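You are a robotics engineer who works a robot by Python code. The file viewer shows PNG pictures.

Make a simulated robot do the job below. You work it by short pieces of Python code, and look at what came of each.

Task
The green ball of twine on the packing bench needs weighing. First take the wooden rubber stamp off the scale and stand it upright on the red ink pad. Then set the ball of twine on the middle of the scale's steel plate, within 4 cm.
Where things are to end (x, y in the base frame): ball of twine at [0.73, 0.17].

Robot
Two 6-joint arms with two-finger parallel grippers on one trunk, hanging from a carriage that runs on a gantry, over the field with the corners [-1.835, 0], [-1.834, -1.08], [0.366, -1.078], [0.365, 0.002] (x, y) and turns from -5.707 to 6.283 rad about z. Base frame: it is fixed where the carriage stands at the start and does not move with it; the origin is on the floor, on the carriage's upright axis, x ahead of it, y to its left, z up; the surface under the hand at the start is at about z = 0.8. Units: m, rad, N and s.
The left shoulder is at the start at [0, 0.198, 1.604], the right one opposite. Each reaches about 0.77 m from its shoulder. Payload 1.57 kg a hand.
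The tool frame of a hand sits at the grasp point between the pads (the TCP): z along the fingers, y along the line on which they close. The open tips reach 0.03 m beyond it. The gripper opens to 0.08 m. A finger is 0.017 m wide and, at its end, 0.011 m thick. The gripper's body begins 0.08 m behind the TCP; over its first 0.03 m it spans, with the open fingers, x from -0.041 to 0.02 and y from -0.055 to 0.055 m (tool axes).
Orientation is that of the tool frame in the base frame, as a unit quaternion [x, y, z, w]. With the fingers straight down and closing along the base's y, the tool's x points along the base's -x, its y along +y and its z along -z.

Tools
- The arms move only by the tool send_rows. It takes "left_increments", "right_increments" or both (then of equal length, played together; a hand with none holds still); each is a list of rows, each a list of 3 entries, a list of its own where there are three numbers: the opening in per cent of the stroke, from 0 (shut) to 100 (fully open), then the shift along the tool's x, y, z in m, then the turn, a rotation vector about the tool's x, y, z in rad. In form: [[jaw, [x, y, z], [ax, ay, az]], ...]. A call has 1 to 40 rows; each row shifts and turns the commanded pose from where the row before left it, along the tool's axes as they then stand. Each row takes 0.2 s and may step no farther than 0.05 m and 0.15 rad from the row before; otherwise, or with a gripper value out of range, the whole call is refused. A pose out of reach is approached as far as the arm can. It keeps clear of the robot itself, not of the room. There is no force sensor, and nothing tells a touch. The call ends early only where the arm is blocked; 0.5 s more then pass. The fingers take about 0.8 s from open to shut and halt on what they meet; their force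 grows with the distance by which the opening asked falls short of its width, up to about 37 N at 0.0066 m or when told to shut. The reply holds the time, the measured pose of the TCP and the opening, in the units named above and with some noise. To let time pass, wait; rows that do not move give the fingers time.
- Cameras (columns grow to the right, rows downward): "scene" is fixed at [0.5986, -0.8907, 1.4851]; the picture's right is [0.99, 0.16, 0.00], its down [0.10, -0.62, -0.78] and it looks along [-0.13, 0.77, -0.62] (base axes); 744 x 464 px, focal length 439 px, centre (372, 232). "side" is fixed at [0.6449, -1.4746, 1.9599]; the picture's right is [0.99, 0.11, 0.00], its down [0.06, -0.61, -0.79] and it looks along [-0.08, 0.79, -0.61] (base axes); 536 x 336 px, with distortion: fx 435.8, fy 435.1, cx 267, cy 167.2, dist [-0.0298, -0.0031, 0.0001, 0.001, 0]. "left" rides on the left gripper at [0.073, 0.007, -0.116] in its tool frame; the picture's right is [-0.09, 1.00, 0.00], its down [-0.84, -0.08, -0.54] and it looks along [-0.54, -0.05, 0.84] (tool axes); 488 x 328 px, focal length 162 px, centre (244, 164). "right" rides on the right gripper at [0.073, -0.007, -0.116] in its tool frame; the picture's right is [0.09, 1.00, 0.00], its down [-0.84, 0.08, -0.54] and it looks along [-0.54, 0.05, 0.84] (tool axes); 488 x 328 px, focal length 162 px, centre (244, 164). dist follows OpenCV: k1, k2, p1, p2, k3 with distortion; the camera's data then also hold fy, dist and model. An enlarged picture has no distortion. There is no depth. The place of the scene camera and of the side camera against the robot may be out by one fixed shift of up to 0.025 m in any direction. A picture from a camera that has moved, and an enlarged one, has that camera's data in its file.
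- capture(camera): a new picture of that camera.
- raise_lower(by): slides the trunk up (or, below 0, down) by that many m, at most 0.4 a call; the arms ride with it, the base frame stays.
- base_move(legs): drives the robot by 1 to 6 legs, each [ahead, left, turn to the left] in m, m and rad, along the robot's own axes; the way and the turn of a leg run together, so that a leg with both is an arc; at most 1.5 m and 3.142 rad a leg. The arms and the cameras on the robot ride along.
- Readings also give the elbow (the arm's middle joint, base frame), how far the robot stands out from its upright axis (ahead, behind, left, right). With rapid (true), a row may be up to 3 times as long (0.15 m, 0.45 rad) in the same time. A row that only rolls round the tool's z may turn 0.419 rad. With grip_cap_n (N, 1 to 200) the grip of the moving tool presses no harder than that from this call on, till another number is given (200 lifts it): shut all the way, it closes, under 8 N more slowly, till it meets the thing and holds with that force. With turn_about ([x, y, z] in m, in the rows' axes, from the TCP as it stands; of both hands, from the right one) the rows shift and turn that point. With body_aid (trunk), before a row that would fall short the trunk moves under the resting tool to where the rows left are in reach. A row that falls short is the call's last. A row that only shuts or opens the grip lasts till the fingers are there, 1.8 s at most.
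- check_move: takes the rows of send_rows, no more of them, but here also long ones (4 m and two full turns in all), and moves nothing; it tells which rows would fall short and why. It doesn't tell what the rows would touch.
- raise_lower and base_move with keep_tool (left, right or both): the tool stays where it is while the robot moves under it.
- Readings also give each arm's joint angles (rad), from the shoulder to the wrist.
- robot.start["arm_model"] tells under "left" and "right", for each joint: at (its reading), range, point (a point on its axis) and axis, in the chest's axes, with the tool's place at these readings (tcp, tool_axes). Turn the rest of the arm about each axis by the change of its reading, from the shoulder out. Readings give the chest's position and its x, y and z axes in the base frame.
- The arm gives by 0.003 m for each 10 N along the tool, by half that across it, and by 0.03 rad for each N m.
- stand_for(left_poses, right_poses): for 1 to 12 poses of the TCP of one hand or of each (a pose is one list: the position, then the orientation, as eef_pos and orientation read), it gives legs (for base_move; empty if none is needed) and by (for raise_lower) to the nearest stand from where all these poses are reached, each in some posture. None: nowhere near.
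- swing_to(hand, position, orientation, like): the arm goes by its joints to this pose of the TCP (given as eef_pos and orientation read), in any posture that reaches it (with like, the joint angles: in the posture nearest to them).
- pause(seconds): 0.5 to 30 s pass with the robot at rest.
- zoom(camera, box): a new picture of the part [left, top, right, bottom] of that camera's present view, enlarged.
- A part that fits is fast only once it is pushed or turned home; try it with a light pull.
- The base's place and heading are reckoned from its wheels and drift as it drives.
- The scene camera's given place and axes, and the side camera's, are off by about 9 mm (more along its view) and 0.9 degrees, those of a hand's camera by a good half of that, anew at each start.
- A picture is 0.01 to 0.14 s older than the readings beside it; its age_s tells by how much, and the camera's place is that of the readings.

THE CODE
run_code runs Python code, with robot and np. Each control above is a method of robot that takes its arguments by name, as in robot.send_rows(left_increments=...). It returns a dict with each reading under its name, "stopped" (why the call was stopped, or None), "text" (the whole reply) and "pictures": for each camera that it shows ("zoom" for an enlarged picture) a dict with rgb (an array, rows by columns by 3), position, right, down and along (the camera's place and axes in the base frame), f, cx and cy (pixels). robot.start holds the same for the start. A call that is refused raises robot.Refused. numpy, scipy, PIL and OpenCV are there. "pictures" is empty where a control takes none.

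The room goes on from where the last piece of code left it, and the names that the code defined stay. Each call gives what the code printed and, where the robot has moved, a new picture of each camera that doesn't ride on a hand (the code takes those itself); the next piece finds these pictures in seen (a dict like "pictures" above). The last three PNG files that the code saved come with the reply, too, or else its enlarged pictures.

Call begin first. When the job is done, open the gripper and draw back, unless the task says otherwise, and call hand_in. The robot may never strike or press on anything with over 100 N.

Request:
begin()

```text
The code runs in /workdir/runs/start0.
clock: 0.0
left_eef_pos: [0.3198, 0.2003, 1.0002]
left_orientation: [0.001, 0.969, -0.001, 0.248]
left_opening: 0.0802
left_joint angles: [0.007, -0.113, 0.0, 1.381, 0.005, -0.764, -0.01]
left_elbow: [0.0014, 0.2003, 1.2988]
right_eef_pos: [0.3821, -0.2627, 1.0003]
right_orientation: [0.0, 1.0, 0.0, 0.0]
right_opening: 0.08
right_joint angles: [0.161, 0.667, 0.0, 0.293, 0.0, -0.96, -0.161]
right_elbow: [0.2116, -0.2369, 1.3835]
trunk travel left (down, up): [-0.604, 0.032]
robot x, y, heading: [-0.0048, 0.0017, -0.0]
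stands out: [0.425, 0.094, 0.263, 0.316]
chest position: [0.0, -0.0018, 1.6033]
chest axes: [[1.0, 0.0, 0.0], [0.0, 1.0, 0.0], [0.0, 0.0, 1.0]]
at 0 s; pictures: scene, side
```

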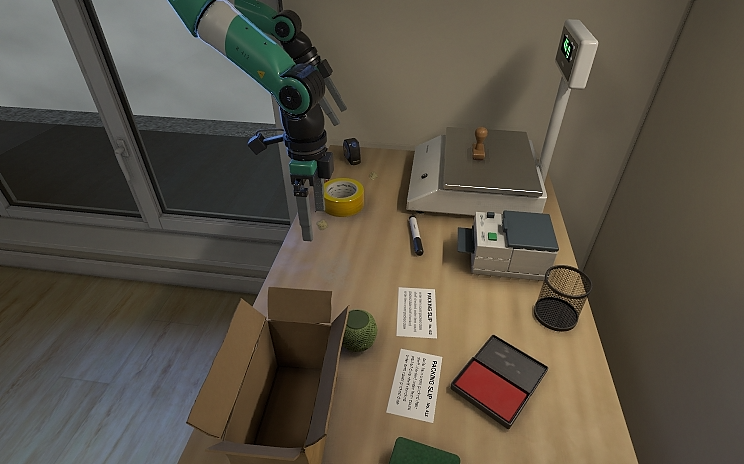

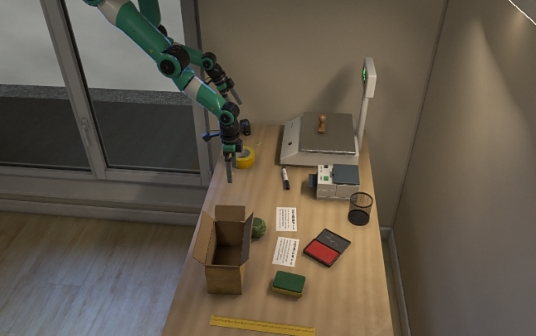

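```python
import numpy as np
from PIL import Image
print(robot.start.keys())
for k,v in robot.start.items():
    if k not in ('pictures','text'): print(k, v)
for c,p in robot.start['pictures'].items():
    print(c,{k:v for k,v in p.items() if k!='rgb'})
z1=robot.zoom(camera='scene',box=[400,100,580,230])
z2=robot.zoom(camera='scene',box=[300,280,570,450])
l=robot.capture(camera='left'); r=robot.capture(camera='right')
print(z1['text'])
Image.fromarray(z1['pictures']['zoom']['rgb']).save('z1.png')
Image.fromarray(z2['pictures']['zoom']['rgb']).save('z2.png')
Image.fromarray(np.hstack([l['pictures']['left']['rgb'],r['pictures']['right']['rgb']])).save('lr.png')
```

```text
dict_keys(['stopped', 'text', 'clock', 'left_eef_pos', 'left_orientation', 'left_opening', 'left_joint angles', 'left_elbow', 'right_eef_pos', 'right_orientation', 'right_opening', 'right_joint angles', 'right_elbow', 'trunk travel left (down, up)', 'robot x, y, heading', 'stands out', 'chest position', 'chest axes', 'pictures', 'arm_model'])
stopped None
clock 0.0
left_eef_pos [0.3198, 0.2003, 1.0002]
left_orientation [0.001, 0.969, -0.001, 0.248]
left_opening 0.0802
left_joint angles [0.007, -0.113, 0.0, 1.381, 0.005, -0.764, -0.01]
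left_elbow [0.0014, 0.2003, 1.2988]
right_eef_pos [0.3821, -0.2627, 1.0003]
right_orientation [0.0, 1.0, 0.0, 0.0]
right_opening 0.08
right_joint angles [0.161, 0.667, 0.0, 0.293, 0.0, -0.96, -0.161]
right_elbow [0.2116, -0.2369, 1.3835]
trunk travel left (down, up) [-0.604, 0.032]
robot x, y, heading [-0.0048, 0.0017, -0.0]
stands out [0.425, 0.094, 0.263, 0.316]
chest position [0.0, -0.0018, 1.6033]
chest axes [[1.0, 0.0, 0.0], [0.0, 1.0, 0.0], [0.0, 0.0, 1.0]]
arm_model {'left': {'at': [0.00611, -0.11432, 0.0, 1.38003, 0.00471, -0.76463, -0.0096], 'range': [[-1.8675, 1.8675], [-1.15192, 2.16421], [0.0, 0.0], [0.03491, 2.56563], [-2.86234, 2.86234], [-0.95993, 2.00713], [-3.00197, 3.00197]], 'point': [[0.0, 0.1996, 0.0952], [0.0, 0.1996, 0.0], [-0.0104, 0.1995, -0.0903], [-0.0013, 0.1996, -0.3047], [0.0604, 0.1999, -0.3592], [0.2128, 0.2009, -0.4072], [0.2465, 0.2008, -0.4686]], 'axis': [[0.0, 0.0, 1.0], [0.0061, -1.0, 0.0], [0.0, 0.0, 0.0], [0.0061, -1.0, 0.0], [-0.9538, -0.0058, 0.3004], [0.0076, -1.0, 0.0045], [-0.4803, 0.0003, 0.8771]], 'slides': [False, False, False, False, False, False, False], 'tcp': [0.3209, 0.2008, -0.6046], 'tool_axes': [[-0.8771, 0.0008, -0.4803], [0.0009, 1.0, 0.0001], [0.4803, -0.0003, -0.8771]]}, 'right': {'at': [0.1597, 0.66706, 0.0, 0.29269, 0.0, -0.95993, -0.1597], 'range': [[-1.8675, 1.8675], [-1.15192, 2.16421], [0.0, 0.0], [0.03491, 2.56563], [-2.86234, 2.86234], [-0.95993, 2.00713], [-3.00197, 3.00197]], 'point': [[0.0, -0.1996, 0.0952], [0.0, -0.1996, 0.0], [0.0555, -0.2085, -0.0714], [0.2109, -0.2335, -0.2173], [0.2528, -0.2403, -0.2878], [0.3821, -0.2611, -0.3795], [0.3821, -0.2611, -0.4495]], 'axis': [[0.0, 0.0, -1.0], [-0.159, -0.9873, 0.0], [0.0, 0.0, 0.0], [-0.159, -0.9873, 0.0], [0.8087, -0.1303, -0.5737], [-0.159, -0.9873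, 0.0], [-0.0001, 0.0, -1.0]], 'slides': [False, False, False, False, False, False, False], 'tcp': [0.3821, -0.2611, -0.6045], 'tool_axes': [[-1.0, 0.0, 0.0001], [0.0, 1.0, 0.0], [-0.0001, 0.0, -1.0]]}}
scene {'position': array([ 0.5986, -0.8907,  1.4851]), 'right': array([0.987 , 0.1609, 0.    ]), 'down': array([ 0.1003, -0.6152, -0.7819]), 'along': array([-0.1258,  0.7718, -0.6233]), 'f': 439.2, 'cx': 372.0, 'cy': 232.0, 'age_s': 0.031}
right {'position': array([ 0.3101, -0.2698,  1.116 ]), 'right': array([-9.200e-02,  9.957e-01, -4.000e-04]), 'down': array([0.8363, 0.0775, 0.5428]), 'along': array([ 0.5405,  0.0496, -0.8398]), 'f': 161.6, 'cx': 244.0, 'cy': 164.0, 'age_s': 0.024}
left {'position': array([0.2004, 0.2063, 1.0676]), 'right': array([0.0819, 0.9958, 0.0426]), 'down': array([ 0.4736, -0.0766,  0.8774]), 'along': array([ 0.877 , -0.0516, -0.4778]), 'f': 161.6, 'cx': 244.0, 'cy': 164.0, 'age_s': 0.027}
side {'position': array([ 0.6449, -1.4746,  1.9599]), 'right': array([0.9944, 0.1054, 0.    ]), 'down': array([ 0.0642, -0.6061, -0.7928]), 'along': array([-0.0835,  0.7884, -0.6095]), 'f': 435.8, 'cx': 267.0, 'cy': 167.2, 'fy': 435.1, 'dist': array([-0.0298, -0.0031,  0.0001,  0.001 ,  0.    ]), 'model': 'radial', 'age_s': 0.04}
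3.57 times; it has an f, cx and cy of its own
at 0 s; pictures: z1.png, z2.png, lr.png
```

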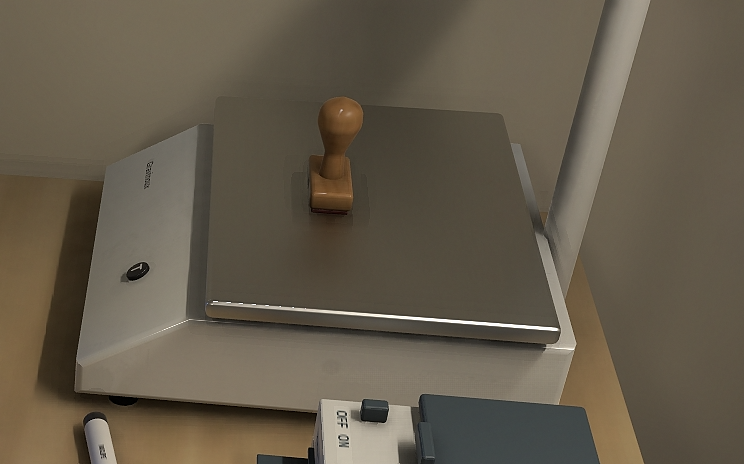

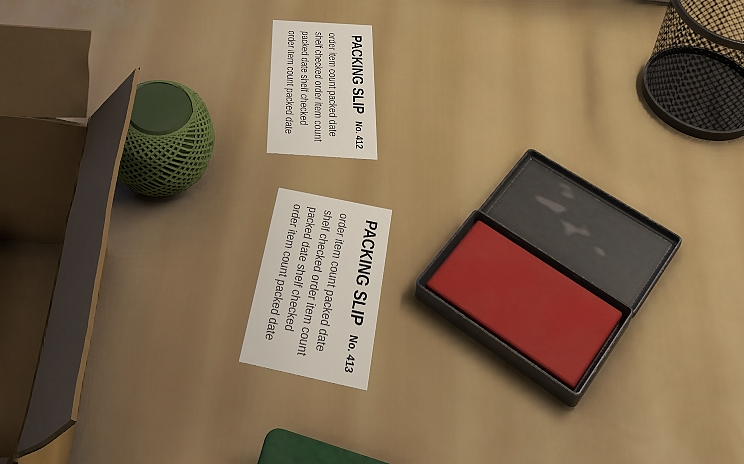

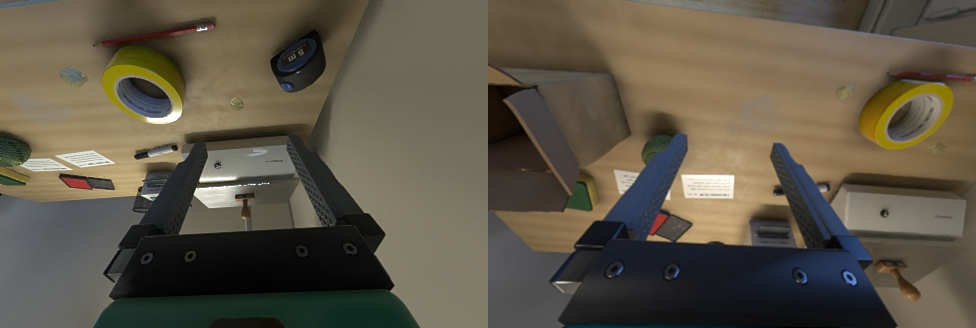

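```python
from scipy.spatial.transform import Rotation as Rot
def ray(p,u,v):
    d=np.array(p['along'])+np.array(p['right'])*(u-p['cx'])/p['f']+np.array(p['down'])*(v-p['cy'])/p.get('fy',p['f'])
    return np.array(p['position'],float),d/np.linalg.norm(d)
def onz(p,u,v,z):
    o,d=ray(p,u,v); return o+d*(z-o[2])/d[2]
def proj(p,X):
    q=np.array(X)-p['position']; a=q@p['along']
    return np.array([p['cx']+p['f']*(q@p['right'])/a,p['cy']+p.get('fy',p['f'])*(q@p['down'])/a])
def tri(rays):
    A=np.zeros((3,3));b=np.zeros(3)
    for o,d in rays:
        M=np.eye(3)-np.outer(d,d);A+=M;b+=M@o
    X=np.linalg.solve(A,b)
    return X,[float(np.linalg.norm(np.cross(X-o,d))) for o,d in rays]
def zoom(cam,box,name=None):
    p=robot.zoom(camera=cam,box=box)['pictures']['zoom']
    if name: Image.fromarray(p['rgb']).save(name)
    return p
def cap(cam,name=None,s=2):
    p=robot.capture(camera=cam)['pictures'][cam]
    if name:
        im=Image.fromarray(p['rgb']); im.resize((im.width*s,im.height*s),Image.LANCZOS).save(name)
    return p
np.set_printoptions(precision=4,suppress=True)
Z1=z1['pictures']['zoom'];Z2=z2['pictures']['zoom']
print('pad',[onz(Z2,u,v,0.815) for u,v in [(473,220),(623,313),(573,388),(427,286)]])
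print('twine',onz(Z2,165,140,0.83),onz(Z2,160,107,0.86))
S1=zoom('side',[270,90,380,170],'s1.png')
S2=zoom('side',[220,195,360,290],'s2.png')
R1=zoom('right',[360,230,488,328],'r1.png')
```

```text
pad [array([ 0.6995, -0.3967,  0.815 ]), array([ 0.7892, -0.4497,  0.815 ]), array([ 0.7552, -0.5037,  0.815 ]), array([ 0.6704, -0.4504,  0.815 ])]
twine [ 0.4906 -0.3765  0.83  ] [ 0.4871 -0.3734  0.86  ]
at 0 s; pictures: s1.png, s2.png, r1.png
```

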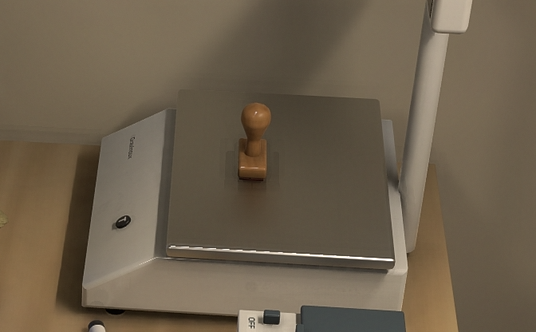

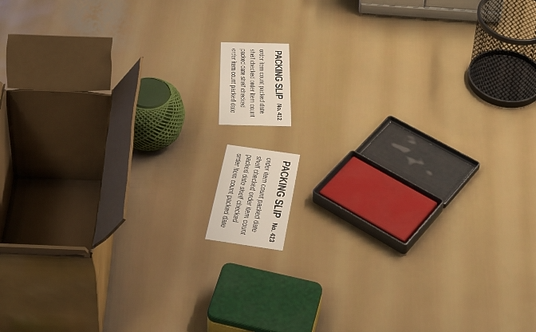

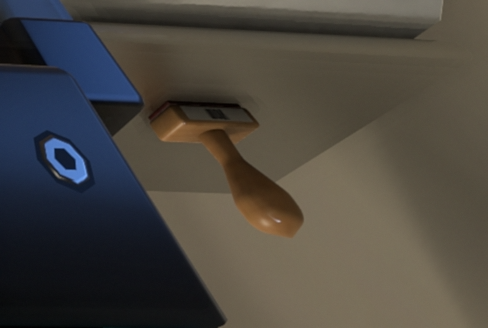

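```python
L1=zoom('left',[205,175,295,235],'l1.png')
R2=zoom('right',[110,110,260,260],'r2.png')
print('knob',tri([ray(Z1,341,118),ray(S1,256,117),ray(R1,272,207)]))
print('knob',tri([ray(Z1,341,118),ray(R1,272,207)]))
for k,p in [('Z1',Z1),('R1',R1),('L1',L1)]: print(k,{k:v for k,v in p.items() if k!='rgb'})
```

```text
knob (array([0.7107, 0.178 , 0.973 ]), [0.008710007123446146, 0.0012391604232330107, 0.007955653271613643])
knob (array([0.7095, 0.1769, 0.9737]), [0.008301409576854862, 0.008301409576854964])
Z1 {'position': array([ 0.5986, -0.8907,  1.4851]), 'right': array([0.987 , 0.1609, 0.    ]), 'down': array([ 0.1003, -0.6152, -0.7819]), 'along': array([-0.1258,  0.7718, -0.6233]), 'f': 1567.7, 'cx': -49.2, 'cy': 471.1, 'age_s': 0.031}
R1 {'position': array([ 0.3101, -0.2698,  1.116 ]), 'right': array([-0.092 ,  0.9957, -0.0004]), 'down': array([0.8363, 0.0775, 0.5428]), 'along': array([ 0.5405,  0.0496, -0.8398]), 'f': 541.0, 'cx': -328.7, 'cy': -220.9, 'age_s': 0.024}
L1 {'position': array([0.2004, 0.2063, 1.0676]), 'right': array([0.0819, 0.9958, 0.0426]), 'down': array([ 0.4736, -0.0766,  0.8774]), 'along': array([ 0.877 , -0.0516, -0.4778]), 'f': 876.4, 'cx': 211.5, 'cy': -58.3, 'age_s': 0.027}
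at 0 s; pictures: l1.png, r2.png
```

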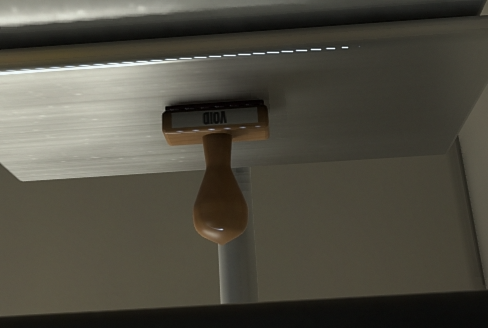

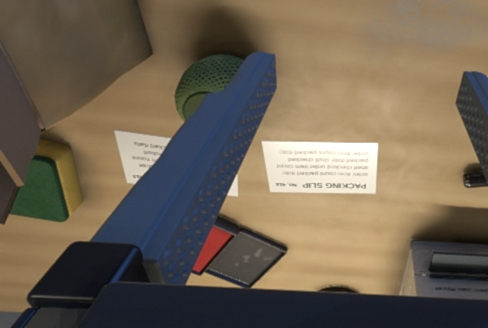

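```python
print('knob',tri([ray(Z1,341,118),ray(S1,256,117),ray(R1,272,207),ray(L1,220,209)]))
print('knob',tri([ray(R1,272,207),ray(L1,220,209)]))
print('label',tri([ray(R1,214,112),ray(L1,215,118)]))
print('platecorner near-left(y-)',[onz(Z1,u,v,0.905) for u,v in [(207,303),(559,328),(503,113),(218,97)]])
print('stamp base',onz(Z1,330,213,0.905))
qd=[0,1,0,0]
for poses in ([[0.71,0.18,0.96]+qd,[0.71,0.18,1.06]+qd,[0.73,-0.45,0.87]+qd,[0.73,-0.45,1.06]+qd],[[0.71,0.18,0.96]+qd,[0.71,0.18,1.06]+qd],[[0.73,-0.45,0.87]+qd]):
  for h in ('left','right'):
    try:
        r=robot.stand_for(**{h+'_poses':poses}); print(h,r['text'])
    except robot.Refused as e: print(e)
```

```text
knob (array([0.71  , 0.1769, 0.9706]), [0.011146649579201098, 0.0027798250516200248, 0.005521288028110877, 0.00800165955398476])
knob (array([0.7111, 0.1739, 0.9644]), [0.001640561819246349, 0.0016405618192467872])
label (array([0.6999, 0.1738, 0.9121]), [0.0008799273693220948, 0.000879927369322159])
platecorner near-left(y-) [array([0.6252, 0.0385, 0.905 ]), array([0.8592, 0.0451, 0.905 ]), array([0.8581, 0.3734, 0.905 ]), array([0.6232, 0.3659, 0.905 ])]
stamp base [0.7117 0.179  0.905 ]
left legs: None
by: None
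right legs: None
by: None
left legs: None
by: None
right legs: None
by: None
left legs: None
by: None
right legs: [[0.3653, -0.3, 0.0], [0.0, 0.0, 1.047]]
by: -0.1
at 0 s; pictures: scene, side
```

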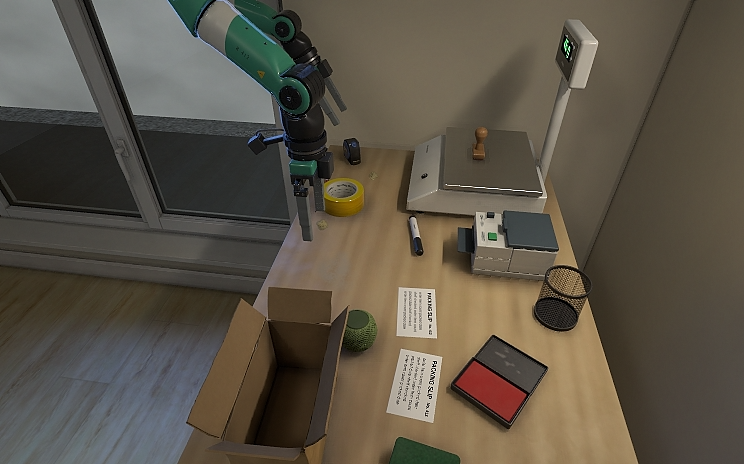

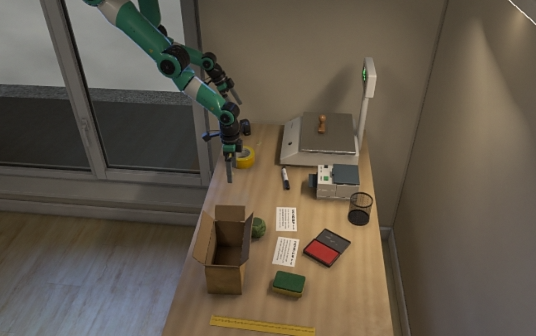

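```python
from scipy.optimize import least_squares
AM=robot.start['arm_model']
def fk(h,q,allpts=False):
    m=AM[h]; R=np.eye(3); t=np.zeros(3); pts=[]
    for i in range(7):
        a=np.array(m['axis'][i],float); p=np.array(m['point'][i],float)
        pts.append(R@p+t)
        if np.linalg.norm(a)<0.5: continue
        Ri=Rot.from_rotvec(a/np.linalg.norm(a)*(q[i]-m['at'][i])).as_matrix()
        t=t+R@(p-Ri@p); R=R@Ri
    P=R@np.array(m['tcp'])+t; A=R@np.array(m['tool_axes']).T
    return (P,A,pts) if allpts else (P,A)
idx=[0,1,3,4,5,6]
def ik(h,P,A,q0):
    rg=np.array(AM[h]['range'])[idx]
    def f(x):
        q=np.zeros(7);q[idx]=x
        p,a=fk(h,q)
        return np.r_[p-P,0.3*Rot.from_matrix(a@A.T).as_rotvec()]
    x0=np.clip(np.array(q0)[idx],rg[:,0]+1e-4,rg[:,1]-1e-4)
    s=least_squares(f,x0,bounds=(rg[:,0],rg[:,1]),max_nfev=60)
    q=np.zeros(7);q[idx]=s.x
    return q,float(np.linalg.norm(s.fun))
def toolR(yaw,tilt):
    # fingers down, leaning 'tilt' outward along heading yaw; closing across heading
    return Rot.from_euler('z',yaw).as_matrix()@Rot.from_euler('y',np.pi-tilt).as_matrix()
print(fk('left',robot.start['left_joint angles']), toolR(0,0.5))
import time
t0=time.time()
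for tilt in (0,0.25,0.5,0.75):
    print('tilt',tilt)
    for dz in (-0.45,-0.5,-0.55,-0.6,-0.65,-0.7,-0.75):
        ok=[]
        for r_ in np.arange(0.15,0.66,0.05):
            q,e=ik('left',np.array([r_,0.2,dz]),toolR(0,tilt),[0,0.2,0,0.8,0,-0.7,0])
            if e<0.002: ok.append(round(float(r_),2))
        print(dz,ok)
print(time.time()-t0)
```

```text
(array([ 0.3221,  0.201 , -0.6038]), array([[-0.8757,  0.0003,  0.4829],
       [ 0.0002,  1.    , -0.0001],
       [-0.4829,  0.    , -0.8757]])) [[-0.8776  0.      0.4794]
 [ 0.      1.      0.    ]
 [-0.4794  0.     -0.8776]]
tilt 0
-0.45 []
-0.5 []
-0.55 []
-0.6 []
-0.65 []
-0.7 [0.15, 0.2, 0.25]
-0.75 []
tilt 0.25
-0.45 []
-0.5 []
-0.55 []
-0.6 []
-0.65 [0.15, 0.2, 0.25, 0.3, 0.35]
-0.7 [0.15, 0.2, 0.25, 0.3]
-0.75 [0.15]
tilt 0.5
-0.45 []
-0.5 [0.15, 0.55]
-0.55 [0.15, 0.2, 0.25, 0.45, 0.5]
-0.6 [0.15, 0.2, 0.25, 0.3, 0.35, 0.4, 0.45]
-0.65 [0.15, 0.2, 0.25, 0.3, 0.35, 0.4]
-0.7 [0.15, 0.2, 0.25, 0.3]
-0.75 []
tilt 0.75
-0.45 [0.15, 0.2, 0.25, 0.5, 0.55, 0.6]
-0.5 [0.15, 0.2, 0.25, 0.3, 0.35, 0.4, 0.45, 0.5, 0.55]
-0.55 [0.15, 0.2, 0.25, 0.3, 0.35, 0.4, 0.45, 0.5]
-0.6 [0.15, 0.2, 0.25, 0.3, 0.35, 0.4, 0.45]
-0.65 [0.15, 0.2, 0.25, 0.3, 0.35]
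-0.7 [0.15, 0.2, 0.25]
-0.75 []
15.752827644348145
at 0 s; pictures: none, as the robot has not moved
```

```python
ST=dict(robot.start)
def upd(r):
    for k,v in r.items():
        if k not in('pictures',): ST[k]=v
    return r
def pose(h):
    return np.array(ST[h+'_eef_pos'],float),Rot.from_quat(ST[h+'_orientation']).as_matrix()
def rows_to(h,P,A=None,jaw=100,step=0.03,astep=0.1,frm=None):
    p0,A0=pose(h) if frm is None else frm
    if A is None: A=A0
    P=np.array(P,float)
    rv=Rot.from_matrix(A0.T@A).as_rotvec()
    n=max(1,int(np.ceil(max(np.linalg.norm(P-p0)/step,np.linalg.norm(rv)/astep))))
    rows=[];Ac=A0.copy()
    for i in range(n):
        rows.append([jaw,(Ac.T@((P-p0)/n)).tolist(),(rv/n).tolist()])
        Ac=Ac@Rot.from_rotvec(rv/n).as_matrix()
    return rows
def show(h=None):
    for hh in (['left','right'] if h is None else [h]):
        p,A=pose(hh)
        print(hh,p,'z',A[:,2],'y',A[:,1],'open',ST[hh+'_opening'],'q',ST[hh+'_joint angles'])
    print('base',ST['robot x, y, heading'],'chest',ST['chest position'],'clock',ST['clock'],'stopped',ST['stopped'])
def go(h,P,A=None,jaw=100,step=0.03,astep=0.1,**kw):
    rows=rows_to(h,P,A,jaw,step,astep)
    r=upd(robot.send_rows(**{h+'_increments':rows},**kw))
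    if r['stopped']: print('STOPPED',r['text'])
    return r
def chk(h,P,A=None,jaw=100):
    r=robot.check_move(**{h+'_increments':rows_to(h,P,A,jaw)}); print(r['text']); return r
for P,t in [((0.33,-0.25,-0.33),1.3),((0.3,-0.22,-0.38),1.1),((0.40,-0.22,-0.35),1.1)]:
    print(P,t,ik('right',np.array(P),toolR(0,t),[0,0,0,1.5,0,-0.5,0]))
chk('right',[0.33,-0.25,1.27],toolR(0,1.3))
B1=zoom('scene',[180,270,400,464],'b1.png')
B2=zoom('right',[0,50,200,230],'b2.png')
```

```text
(0.33, -0.25, -0.33) 1.3 (array([ 0.419 , -0.4903,  0.    ,  2.2571,  0.7348, -0.6246, -0.7511]), 3.5662343150872534e-09)
(0.3, -0.22, -0.38) 1.1 (array([ 0.2026, -0.5719,  0.    ,  2.2616,  0.313 , -0.6216, -0.3501]), 2.652911758933545e-10)
(0.4, -0.22, -0.35) 1.1 (array([ 0.1021, -0.2098,  0.    ,  2.1563,  0.121 , -0.8523, -0.1263]), 4.491735631447904e-11)
right hand would fall short: row 1, 2, 3, 4, 5, 6, 7, 8, 9, 10, 11, 12, 13, 14 (row 1: joint 5 at its end (1 is at the shoulder); short by 0.02 m and 0.087 rad; another posture of the arm reaches the last pose; with body_aid the robot looks for a place from which the rows are in reach)
at 0 s; pictures: scene, side, b1.png, b2.png
```

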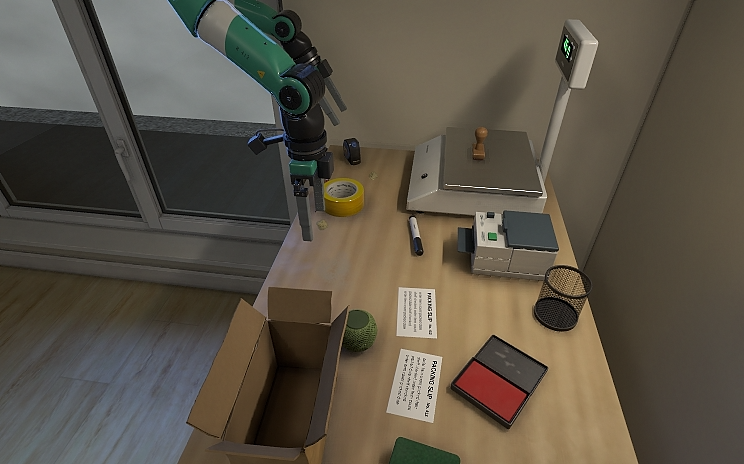

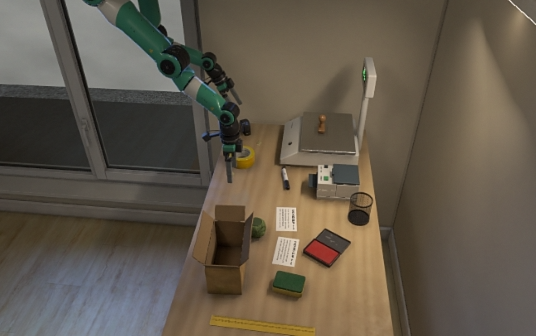

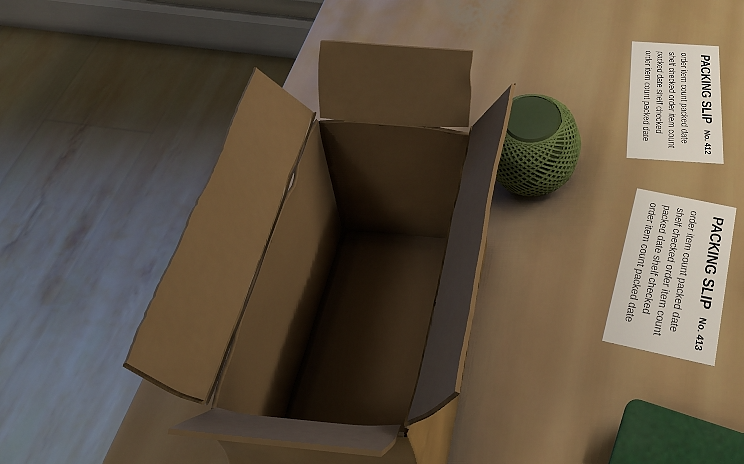

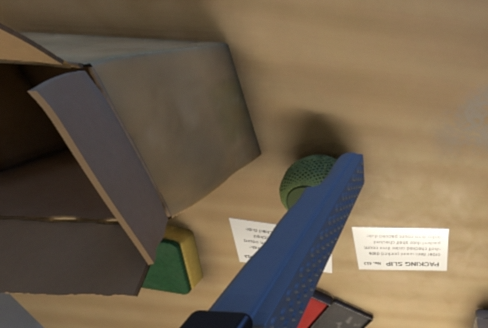

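```python
for n,a,b in [('rim++',(469,133),(168,217)),('rim-+',(319,119),(88,66)),('flap-',(320,41),(29,91)),('flap+',(473,52),(150,265)),('rflap',(514,84),(137,295))]:
    print(n,tri([ray(B1,*a),ray(B2,*b)]))
print('box base',onz(B2,226,42,0.8),onz(B2,261,153,0.8))
print('twine',tri([ray(B1,536,145),ray(B2,314,187)]))
def path(h,wps,jaw=100,step=0.03,astep=0.1):
    frm=pose(h);rows=[]
    for P,A in wps:
        rows+=rows_to(h,P,A,jaw,step,astep,frm=frm); frm=(np.array(P,float),A)
    return rows
rows=path('right',[([0.42,-0.25,1.03],toolR(0,0.6)),([0.40,-0.23,1.13],toolR(0,1.0)),([0.36,-0.22,1.27],toolR(0,1.3))])
print(len(rows),robot.check_move(right_increments=rows)['text'])
```

```text
rim++ (array([ 0.4573, -0.4602,  0.9373]), [0.005255903782096739, 0.005255903782096685])
rim-+ (array([ 0.3549, -0.462 ,  0.9367]), [0.00462517588123675, 0.004625175881236798])
flap- (array([ 0.3553, -0.4379,  0.9866]), [0.0040320754029568385, 0.004032075402956842])
flap+ (array([ 0.4568, -0.4338,  0.9859]), [0.005260231753249871, 0.005260231753249749])
rflap (array([ 0.4881, -0.4563,  0.9848]), [0.005849506743520701, 0.005849506743520766])
box base [ 0.3483 -0.4721  0.8   ] [ 0.4588 -0.4666  0.8   ]
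twine (array([ 0.4834, -0.3906,  0.8409]), [0.009739730155406393, 0.009739730155406589])
16 right hand would fall short: row 1, 2, 3, 4, 5, 6, 7, 8, 9, 10, 11, 12, 13, 14, 15, 16 (row 1: joint 5 at its end (1 is at the shoulder); short by 0.006 m and 0.07 rad; another posture of the arm reaches the last pose; with body_aid the robot looks for a place from which the rows are in reach)
at 0 s; pictures: scene, side
```

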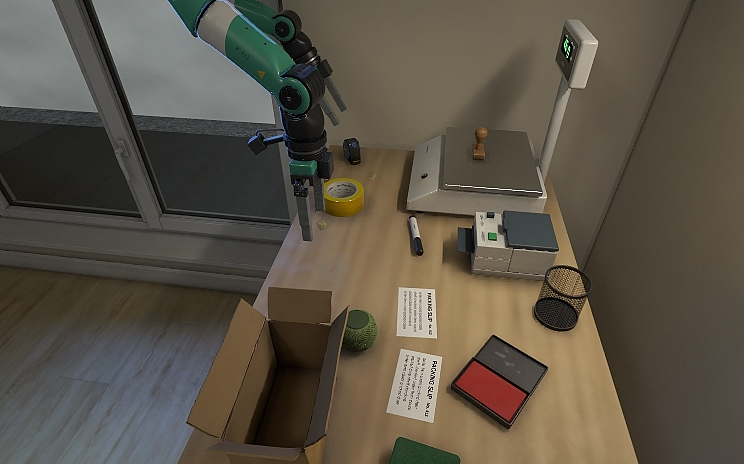

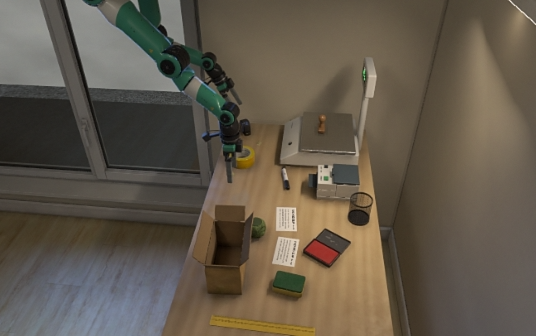

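```python
def chest():
    return np.array(ST['chest position'],float),np.array(ST['chest axes'],float).T
def fkw(h,q):
    c,C=chest(); p,A=fk(h,q); return c+C@p,C@A
def ikw(h,P,A,q0=None):
    c,C=chest(); return ik(h,C.T@(np.array(P)-c),C.T@A,ST[h+'_joint angles'] if q0 is None else q0)
def jrows(h,qs,jaw=100,n=8,step=0.04,astep=0.12):
    q0=np.array(ST[h+'_joint angles']); wps=[]
    p0,A0=pose(h); pm,Am=fkw(h,q0)
    for q1 in qs:
        q1=np.array(q1,float)
        for s in np.linspace(0,1,n+1)[1:]:
            p,A=fkw(h,q0+(q1-q0)*s); wps.append((p+(p0-pm),A))
        q0=q1
    return path(h,wps,jaw,step,astep),wps
print(chest())
rows,wps=jrows('right',[[0.1,0.45,0,0.7,0,-0.7,-0.1],[0.05,-0.35,0,2.2,0,-0.6,-0.05]],n=7)
for p,A in wps: print(p,A[:,2])
print(len(rows),robot.check_move(right_increments=rows)['text'])
```

```text
(array([ 0.    , -0.0018,  1.6033]), array([[1., 0., 0.],
       [0., 1., 0.],
       [0., 0., 1.]]))
[ 0.3944 -0.2612  0.999 ] [ 0.0636 -0.0098 -0.9979]
[ 0.4064 -0.2594  0.999 ] [ 0.127  -0.0184 -0.9917]
[ 0.4179 -0.2573  1.0002] [ 0.19   -0.0258 -0.9814]
[ 0.4289 -0.255   1.0027] [ 0.2524 -0.032  -0.9671]
[ 0.4394 -0.2525  1.0064] [ 0.3138 -0.037  -0.9488]
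[ 0.4492 -0.2497  1.0114] [ 0.3741 -0.0408 -0.9265]
[ 0.4584 -0.2466  1.0175] [ 0.4329 -0.0434 -0.9004]
[ 0.4623 -0.2437  1.0339] [ 0.5326 -0.0496 -0.8449]
[ 0.4607 -0.2402  1.0575] [ 0.6254 -0.0537 -0.7784]
[ 0.4539 -0.2364  1.0879] [ 0.7102 -0.0559 -0.7018]
[ 0.4417 -0.2323  1.1249] [ 0.7858 -0.0562 -0.6159]
[ 0.4245 -0.228   1.168 ] [ 0.8511 -0.0548 -0.5221]
[ 0.4024 -0.2237  1.2168] [ 0.9054 -0.0518 -0.4214]
[ 0.3758 -0.2195  1.2706] [ 0.9478 -0.0474 -0.3152]
17 every row is in reach
at 0 s; pictures: scene, side
```

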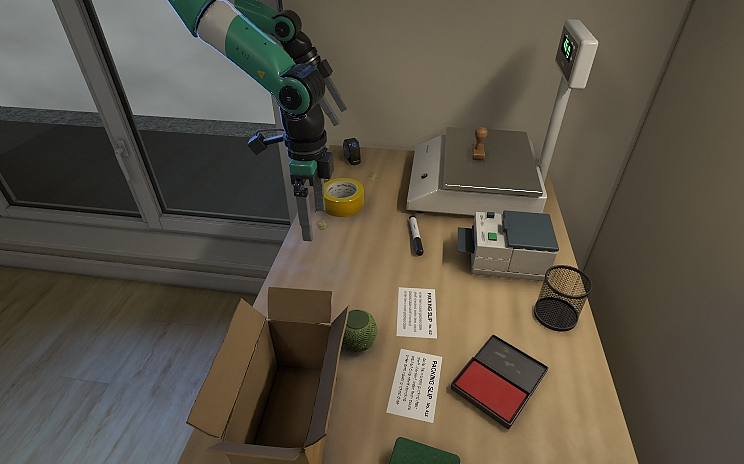

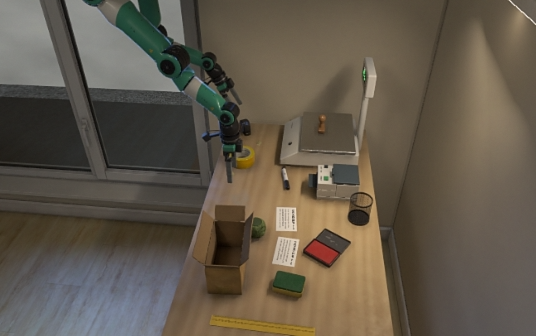

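```python
upd(robot.send_rows(right_increments=rows[:10])); show('right')
RA=cap('right','ra.png')
upd(robot.send_rows(right_increments=rows[10:])); show('right')
RB=cap('right','rb.png')
```

```text
right [ 0.4535 -0.2347  1.0885] z [ 0.7086 -0.0561 -0.7034] y [ 0.0249  0.9982 -0.0546] open 0.08 q [0.077, 0.106, 0.0, 1.353, 0.0, -0.668, -0.075]
base [-0.0048, 0.0017, -0.0] chest [0.0001, -0.0018, 1.6033] clock 2.6 stopped None
right [ 0.3758 -0.2188  1.2682] z [ 0.9489 -0.0498 -0.3117] y [ 0.0368  0.9982 -0.0474] open 0.08 q [0.049, -0.349, 0.0, 2.19, -0.003, -0.588, -0.047]
base [-0.0048, 0.0017, -0.0] chest [0.0, -0.0018, 1.6033] clock 4.6 stopped None
at 5 s; pictures: scene, side, ra.png, rb.png
```

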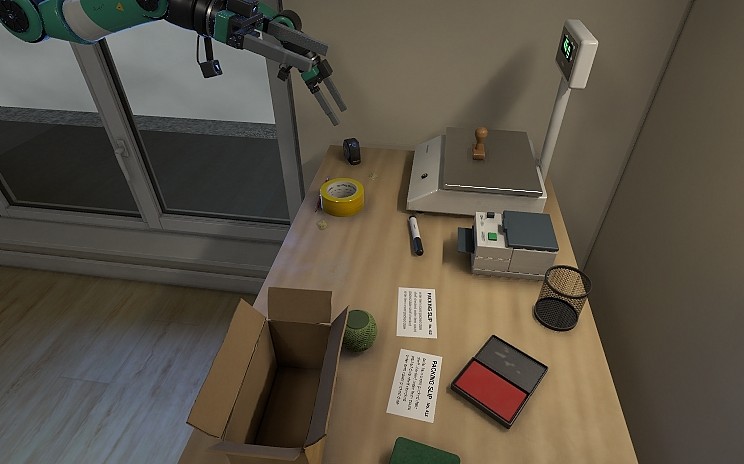

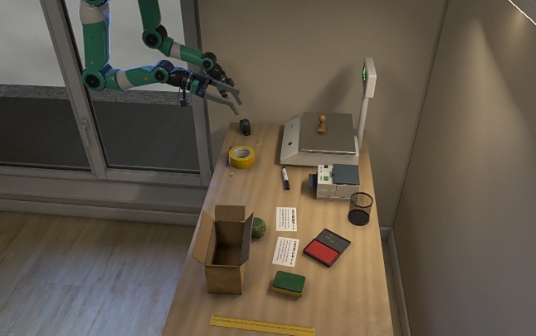

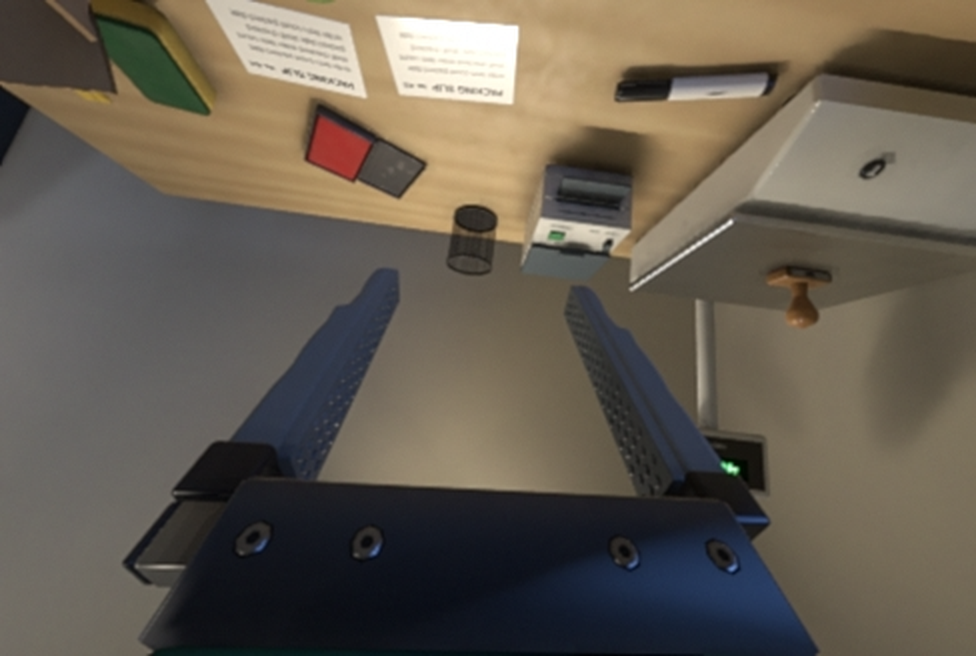

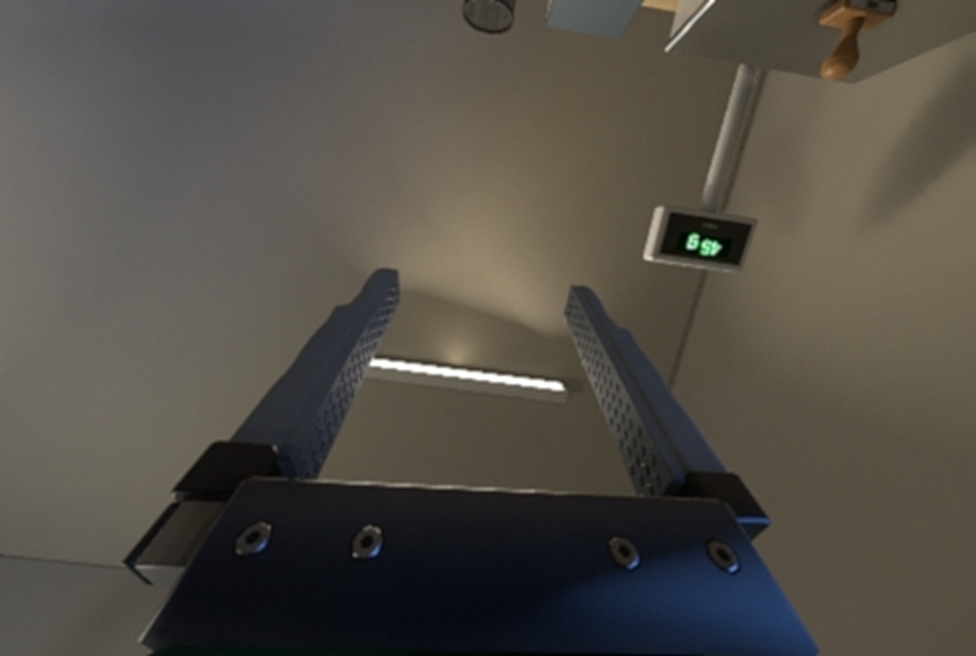

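```python
upd(robot.raise_lower(by=0.02))
upd(robot.base_move(legs=[[0.25,-0.01,0]])); show()
LA=cap('left','la.png')
uv=proj(LA,[0.711,0.174,0.94]);print(uv)
LAz=zoom('left',[uv[0]-60,uv[1]-40,uv[0]+60,uv[1]+40],'laz.png')
```

```text
left [0.5664 0.1866 1.0206] z [ 0.4821 -0.0034 -0.8761] y [ 0.0063  1.     -0.0004] open 0.0802 q [0.007, -0.115, 0.0, 1.381, 0.005, -0.766, -0.01]
right [ 0.621  -0.2319  1.288 ] z [ 0.9489 -0.0493 -0.3118] y [ 0.0372  0.9983 -0.0446] open 0.08 q [0.049, -0.349, 0.0, 2.19, -0.002, -0.588, -0.047]
base [0.2469, -0.0119, 0.001] chest [0.2459, -0.0122, 1.6241] clock 7.3 stopped None
[240.9789 163.2534]
at 7 s; pictures: scene, side, la.png, laz.png
```

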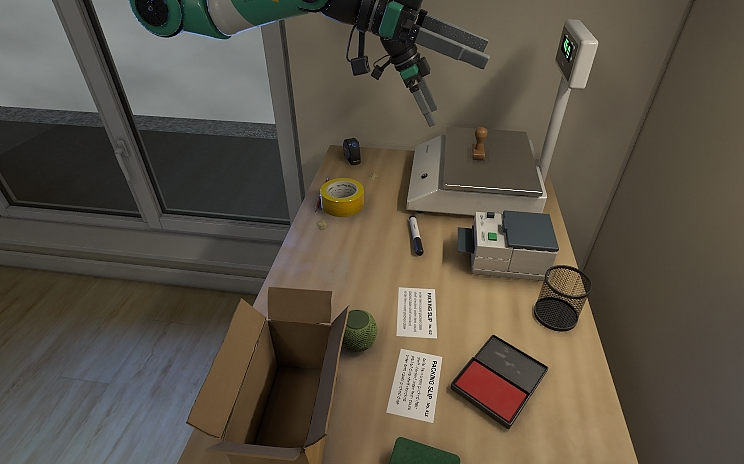

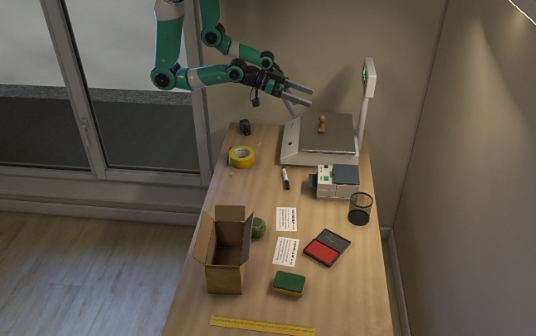

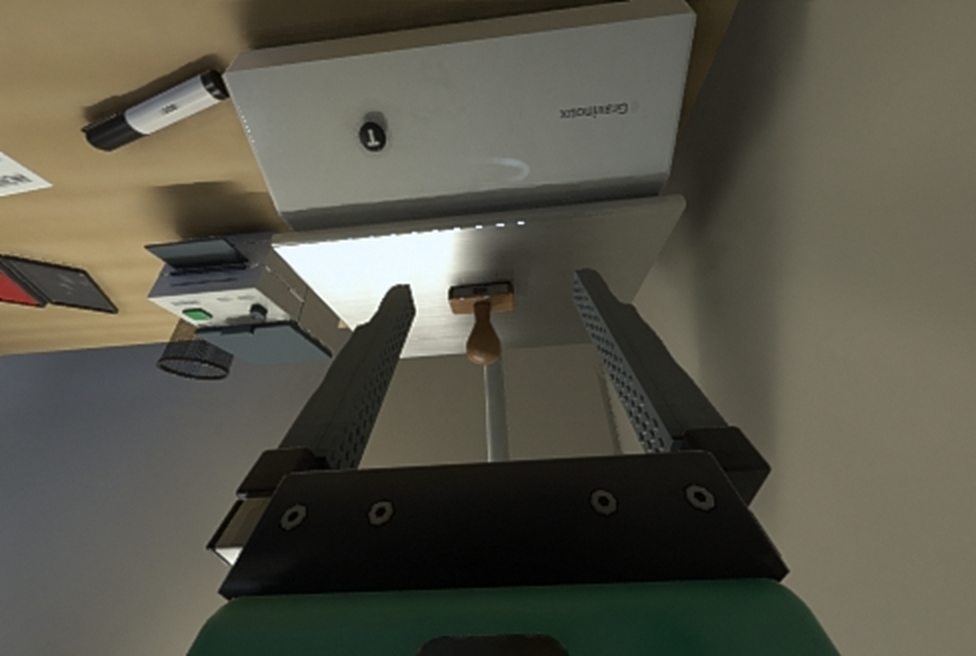

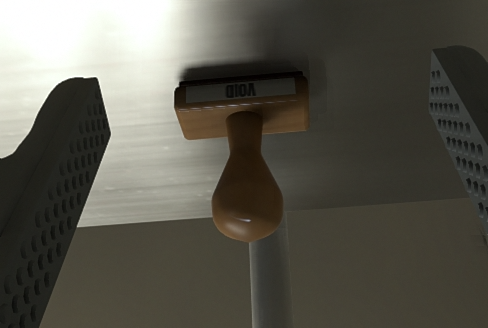

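```python
p,A=pose('left')
for s in (-1,1):
    for x in (0.0085,-0.0085):
        print(s,x,proj(LAz,p+A@np.array([x,s*0.04,0.03])))
print('knob',tri([ray(L1,220,209),ray(LAz,248,205)]),tri([ray(R1,272,207),ray(L1,220,209),ray(LAz,248,205),ray(RA,802/2,315/2)]))
print('label',tri([ray(L1,215,118),ray(LAz,241,90)]),tri([ray(R1,214,112),ray(L1,215,118),ray(LAz,241,90)]))
print('plate', [onz(LA,u/2,v/2,0.898) for u,v in [(272,236),(684,197)]])
print('block corners',[onz(LAz,u,v,0.921) for u,v in [(175,108),(308,96),(307,131),(184,140)]])
# pad from RA
print('pad RA',[onz(RA,u/2,v/2,0.815) for u,v in [(322,109),(373,138),(353,178),(308,157)]])
print('pad tri',[tri([ray(RA,u/2,v/2),ray(Z2,*w)]) for (u,v),w in zip([(322,109),(373,138),(353,178),(308,157)],[(427,286),(473,220),(623,313),(573,388)])])
```

```text
-1 0.0085 [81.2314 82.4694]
-1 -0.0085 [ 96.6883 142.3467]
1 0.0085 [411.7957  54.401 ]
1 -0.0085 [409.3883 117.2378]
knob (array([0.7048, 0.1748, 0.9641]), [0.0007593157702169747, 0.0007593157702169128]) (array([0.711 , 0.1744, 0.9638]), [0.002208422465118911, 0.001251142028792557, 0.002616787593309822, 0.0013058283018812966])
label (array([0.6835, 0.1757, 0.918 ]), [0.0006694076881778381, 0.0006694076881779103]) (array([0.6984, 0.1742, 0.911 ]), [0.0012973104329415909, 0.0022927060001702456, 0.003145340359634399])
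plate [array([0.6165, 0.0225, 0.898 ]), array([0.6183, 0.3321, 0.898 ])]
block corners [array([0.6887, 0.1459, 0.921 ]), array([0.6882, 0.2056, 0.921 ]), array([0.7177, 0.2046, 0.921 ]), array([0.7166, 0.1449, 0.921 ])]
pad RA [array([ 0.6431, -0.4548,  0.815 ]), array([ 0.6779, -0.4059,  0.815 ]), array([ 0.7664, -0.4638,  0.815 ]), array([ 0.7313, -0.5153,  0.815 ])]
pad tri [(array([ 0.662 , -0.456 ,  0.8099]), [0.011324426719105243, 0.011324426719105348]), (array([ 0.6924, -0.4043,  0.8133]), [0.009818601319613606, 0.009818601319613526]), (array([ 0.7798, -0.4609,  0.8167]), [0.011145088907234507, 0.011145088907234441]), (array([ 0.7456, -0.5134,  0.8159]), [0.011500321090697457, 0.011500321090697393])]
at 7 s; pictures: none, as the robot has not moved
```

```python
def ikb(h,base,cz,P,A,q0=[0,0.1,0,1.1,0,-0.7,0]):
    C=Rot.from_euler('z',base[2]).as_matrix(); c=np.array([base[0],base[1],cz])
    q,e=ik(h,C.T@(np.array(P)-c),C.T@A,q0); return np.round(q,2),round(e,4)
for yaw in (0,-0.25):
    for z in (0.964,1.02):
        print(yaw,z,ikb('left',(0.34,-0.012,0),1.59,[0.705,0.173,z],toolR(yaw,0.55)))
for yaw in (0.75,1.0):
  for b in [(0.36,-0.8,0),(0.36,-0.85,0),(0.36,-0.8,-0.3)]:
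    print(yaw,b,ikb('left',b,1.48,[0.71,-0.46,0.88],toolR(yaw,0.55)))
```

```text
0 0.964 (array([-0.06,  0.06,  0.  ,  1.05, -0.06, -0.56,  0.1 ]), 0.0)
0 1.02 (array([-0.06, -0.04,  0.  ,  1.43, -0.04, -0.85,  0.08]), 0.0)
-0.25 0.964 (array([ 0.06,  0.07,  0.  ,  1.03,  0.28, -0.6 , -0.5 ]), 0.0)
-0.25 1.02 (array([ 0.06, -0.02,  0.  ,  1.42,  0.21, -0.87, -0.4 ]), 0.0)
0.75 (0.36, -0.8, 0) (array([ 0.22,  0.09,  0.  ,  1.14, -0.38, -0.78,  0.74]), 0.0)
0.75 (0.36, -0.85, 0) (array([ 0.4 ,  0.15,  0.  ,  1.07, -0.28, -0.71,  0.52]), 0.0)
0.75 (0.36, -0.8, -0.3) (array([ 0.63, -0.1 ,  0.  ,  1.36, -0.31, -0.78,  0.59]), 0.0)
1.0 (0.36, -0.8, 0) (array([ 0.14,  0.16,  0.  ,  1.05, -0.53, -0.9 ,  1.13]), 0.0)
1.0 (0.36, -0.85, 0) (array([ 0.31,  0.21,  0.  ,  0.98, -0.48, -0.81,  0.96]), 0.0)
1.0 (0.36, -0.8, -0.3) (array([ 0.52, -0.05,  0.  ,  1.3 , -0.49, -0.91,  1.02]), 0.0)
at 7 s; pictures: none, as the robot has not moved
```

```python
AG=toolR(-0.2,0.55)
K=np.array([0.706,0.172,0.964])
upd(robot.base_move(legs=[[0.085,0,0]])); show('left')
upd(robot.raise_lower(by=1.60-ST['chest position'][2])) if False else None
P=K-0.075*AG[:,2]
print(P,ikw('left',P,AG),ikw('left',K,AG))
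go('left',P,AG); show('left')
LB=cap('left','lb.png')
uv=proj(LB,K-[0,0,0.02]);print(uv)
LBz=zoom('left',[uv[0]-75,uv[1]-50,uv[0]+75,uv[1]+50],'lbz.png')
SB=zoom('scene',[410,60,560,180],'sb.png')
```

```text
left [0.6512 0.1887 1.0198] z [ 0.4821 -0.0034 -0.8761] y [ 0.0063  1.     -0.0004] open 0.0802 q [0.007, -0.115, 0.0, 1.381, 0.005, -0.766, -0.01]
base [0.3255, -0.0132, -0.004] chest [0.3297, -0.0119, 1.6242] clock 8.6 stopped None
[0.6676 0.1798 1.0279] (array([ 0.0736, -0.0873,  0.    ,  1.3658,  0.2046, -0.7551, -0.3813]), 2.942289921111443e-11) (array([ 0.0335,  0.2631,  0.    ,  0.5583,  0.4051, -0.3064, -0.5847]), 7.281781868011114e-11)
left [0.6685 0.179  1.0285] z [ 0.5118 -0.1035 -0.8528] y [0.1984 0.9801 0.0001] open 0.0802 q [0.07, -0.086, 0.0, 1.365, 0.202, -0.756, -0.377]
base [0.3258, -0.0132, -0.004] chest [0.33, -0.0119, 1.6242] clock 9.6 stopped None
[242.9046 116.5681]
at 10 s; pictures: scene, side, lb.png, lbz.png, sb.png
```

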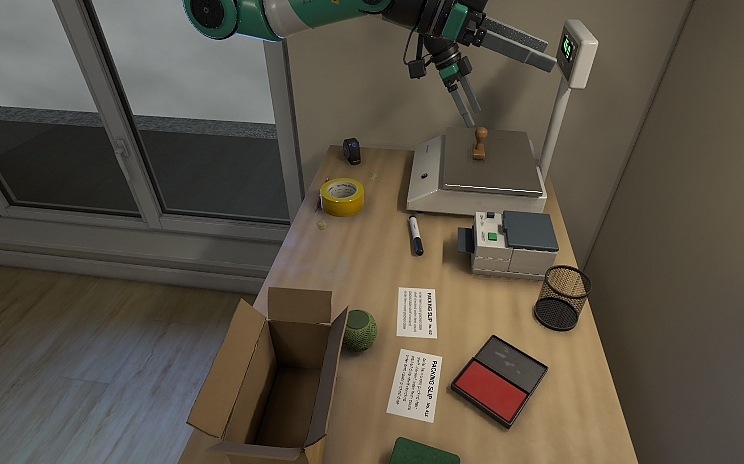

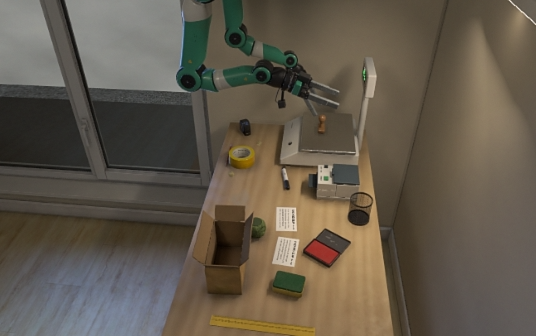

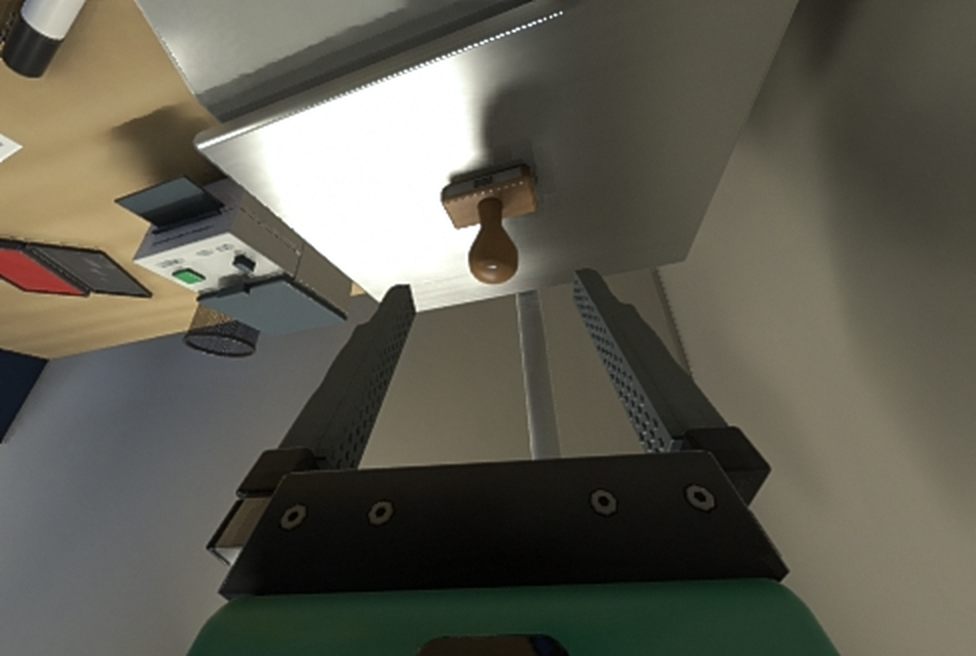

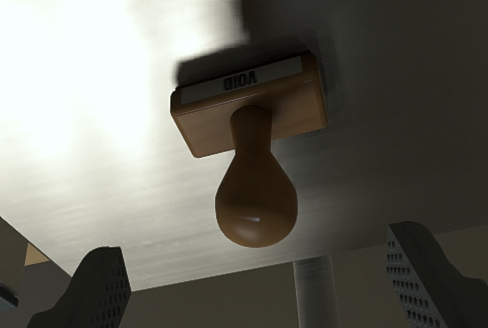

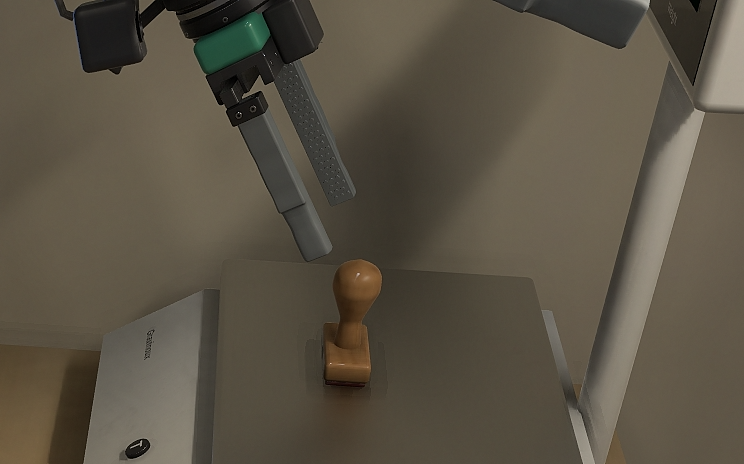

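```python
p,A=pose('left')
pf=proj(SB,p+A@np.array([0,0.04,0.03])); pn=proj(SB,p+A@np.array([0,-0.051,0.03]))
print(pf,pn)
off=(np.array([343,200])-pf+np.array([319,256])-pn)/2; print(off)
for s in (-1,1):
    for x in (0.0085,-0.0085):
        print(s,x,proj(LBz,p+A@np.array([x,s*0.04,0.03])))
kb=np.array([358,283])-off
print(tri([ray(SB,*kb),ray(LBz,256,205)]))
print(tri([ray(SB,*kb),ray(LBz,256-14,205+4)]))
print(tri([ray(LAz,248,205),ray(LBz,256,205)]), tri([ray(LAz,248-17,205+5),ray(LBz,256-14,205+4)]))
print('label',tri([ray(LAz,241,90),ray(LBz,240,80)]))
```

```text
[336.3821 228.1032] [310.4227 284.8444]
[  7.5976 -28.4738]
-1 0.0085 [111.2829 246.5944]
-1 -0.0085 [123.5273 294.6672]
1 0.0085 [376.2489 223.9591]
1 -0.0085 [374.0457 274.4341]
(array([0.7066, 0.1751, 0.9634]), [0.0010139094203677871, 0.001013909420367755])
(array([0.7058, 0.17  , 0.9654]), [0.000376245492466877, 0.00037624549246676104])
(array([0.7106, 0.1749, 0.9614]), [0.0002712865504513096, 0.0002712865504512698]) (array([0.7099, 0.1683, 0.963 ]), [0.0009061628759152125, 0.000906162875915197])
label (array([0.6958, 0.1751, 0.9093]), [0.00022842835226062594, 0.0002284283522605614])
at 10 s; pictures: none, as the robot has not moved
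```

```python
K=np.array([0.707,0.170,0.963])
go('left',K,AG,step=0.015); show('left')
LC=cap('left','lc.png')
SC=zoom('scene',[430,85,530,165],'sc.png')
RC=zoom('side',[285,85,355,145],'sd.png')
```

```text
left [0.7088 0.1698 0.9616] z [ 0.5118 -0.1035 -0.8528] y [0.1984 0.9801 0.0001] open 0.0802 q [0.023, 0.286, 0.0, 0.51, 0.421, -0.281, -0.593]
base [0.3258, -0.0132, -0.004] chest [0.33, -0.0118, 1.6242] clock 11.3 stopped None
at 11 s; pictures: scene, side, lc.png, sc.png, sd.png
```

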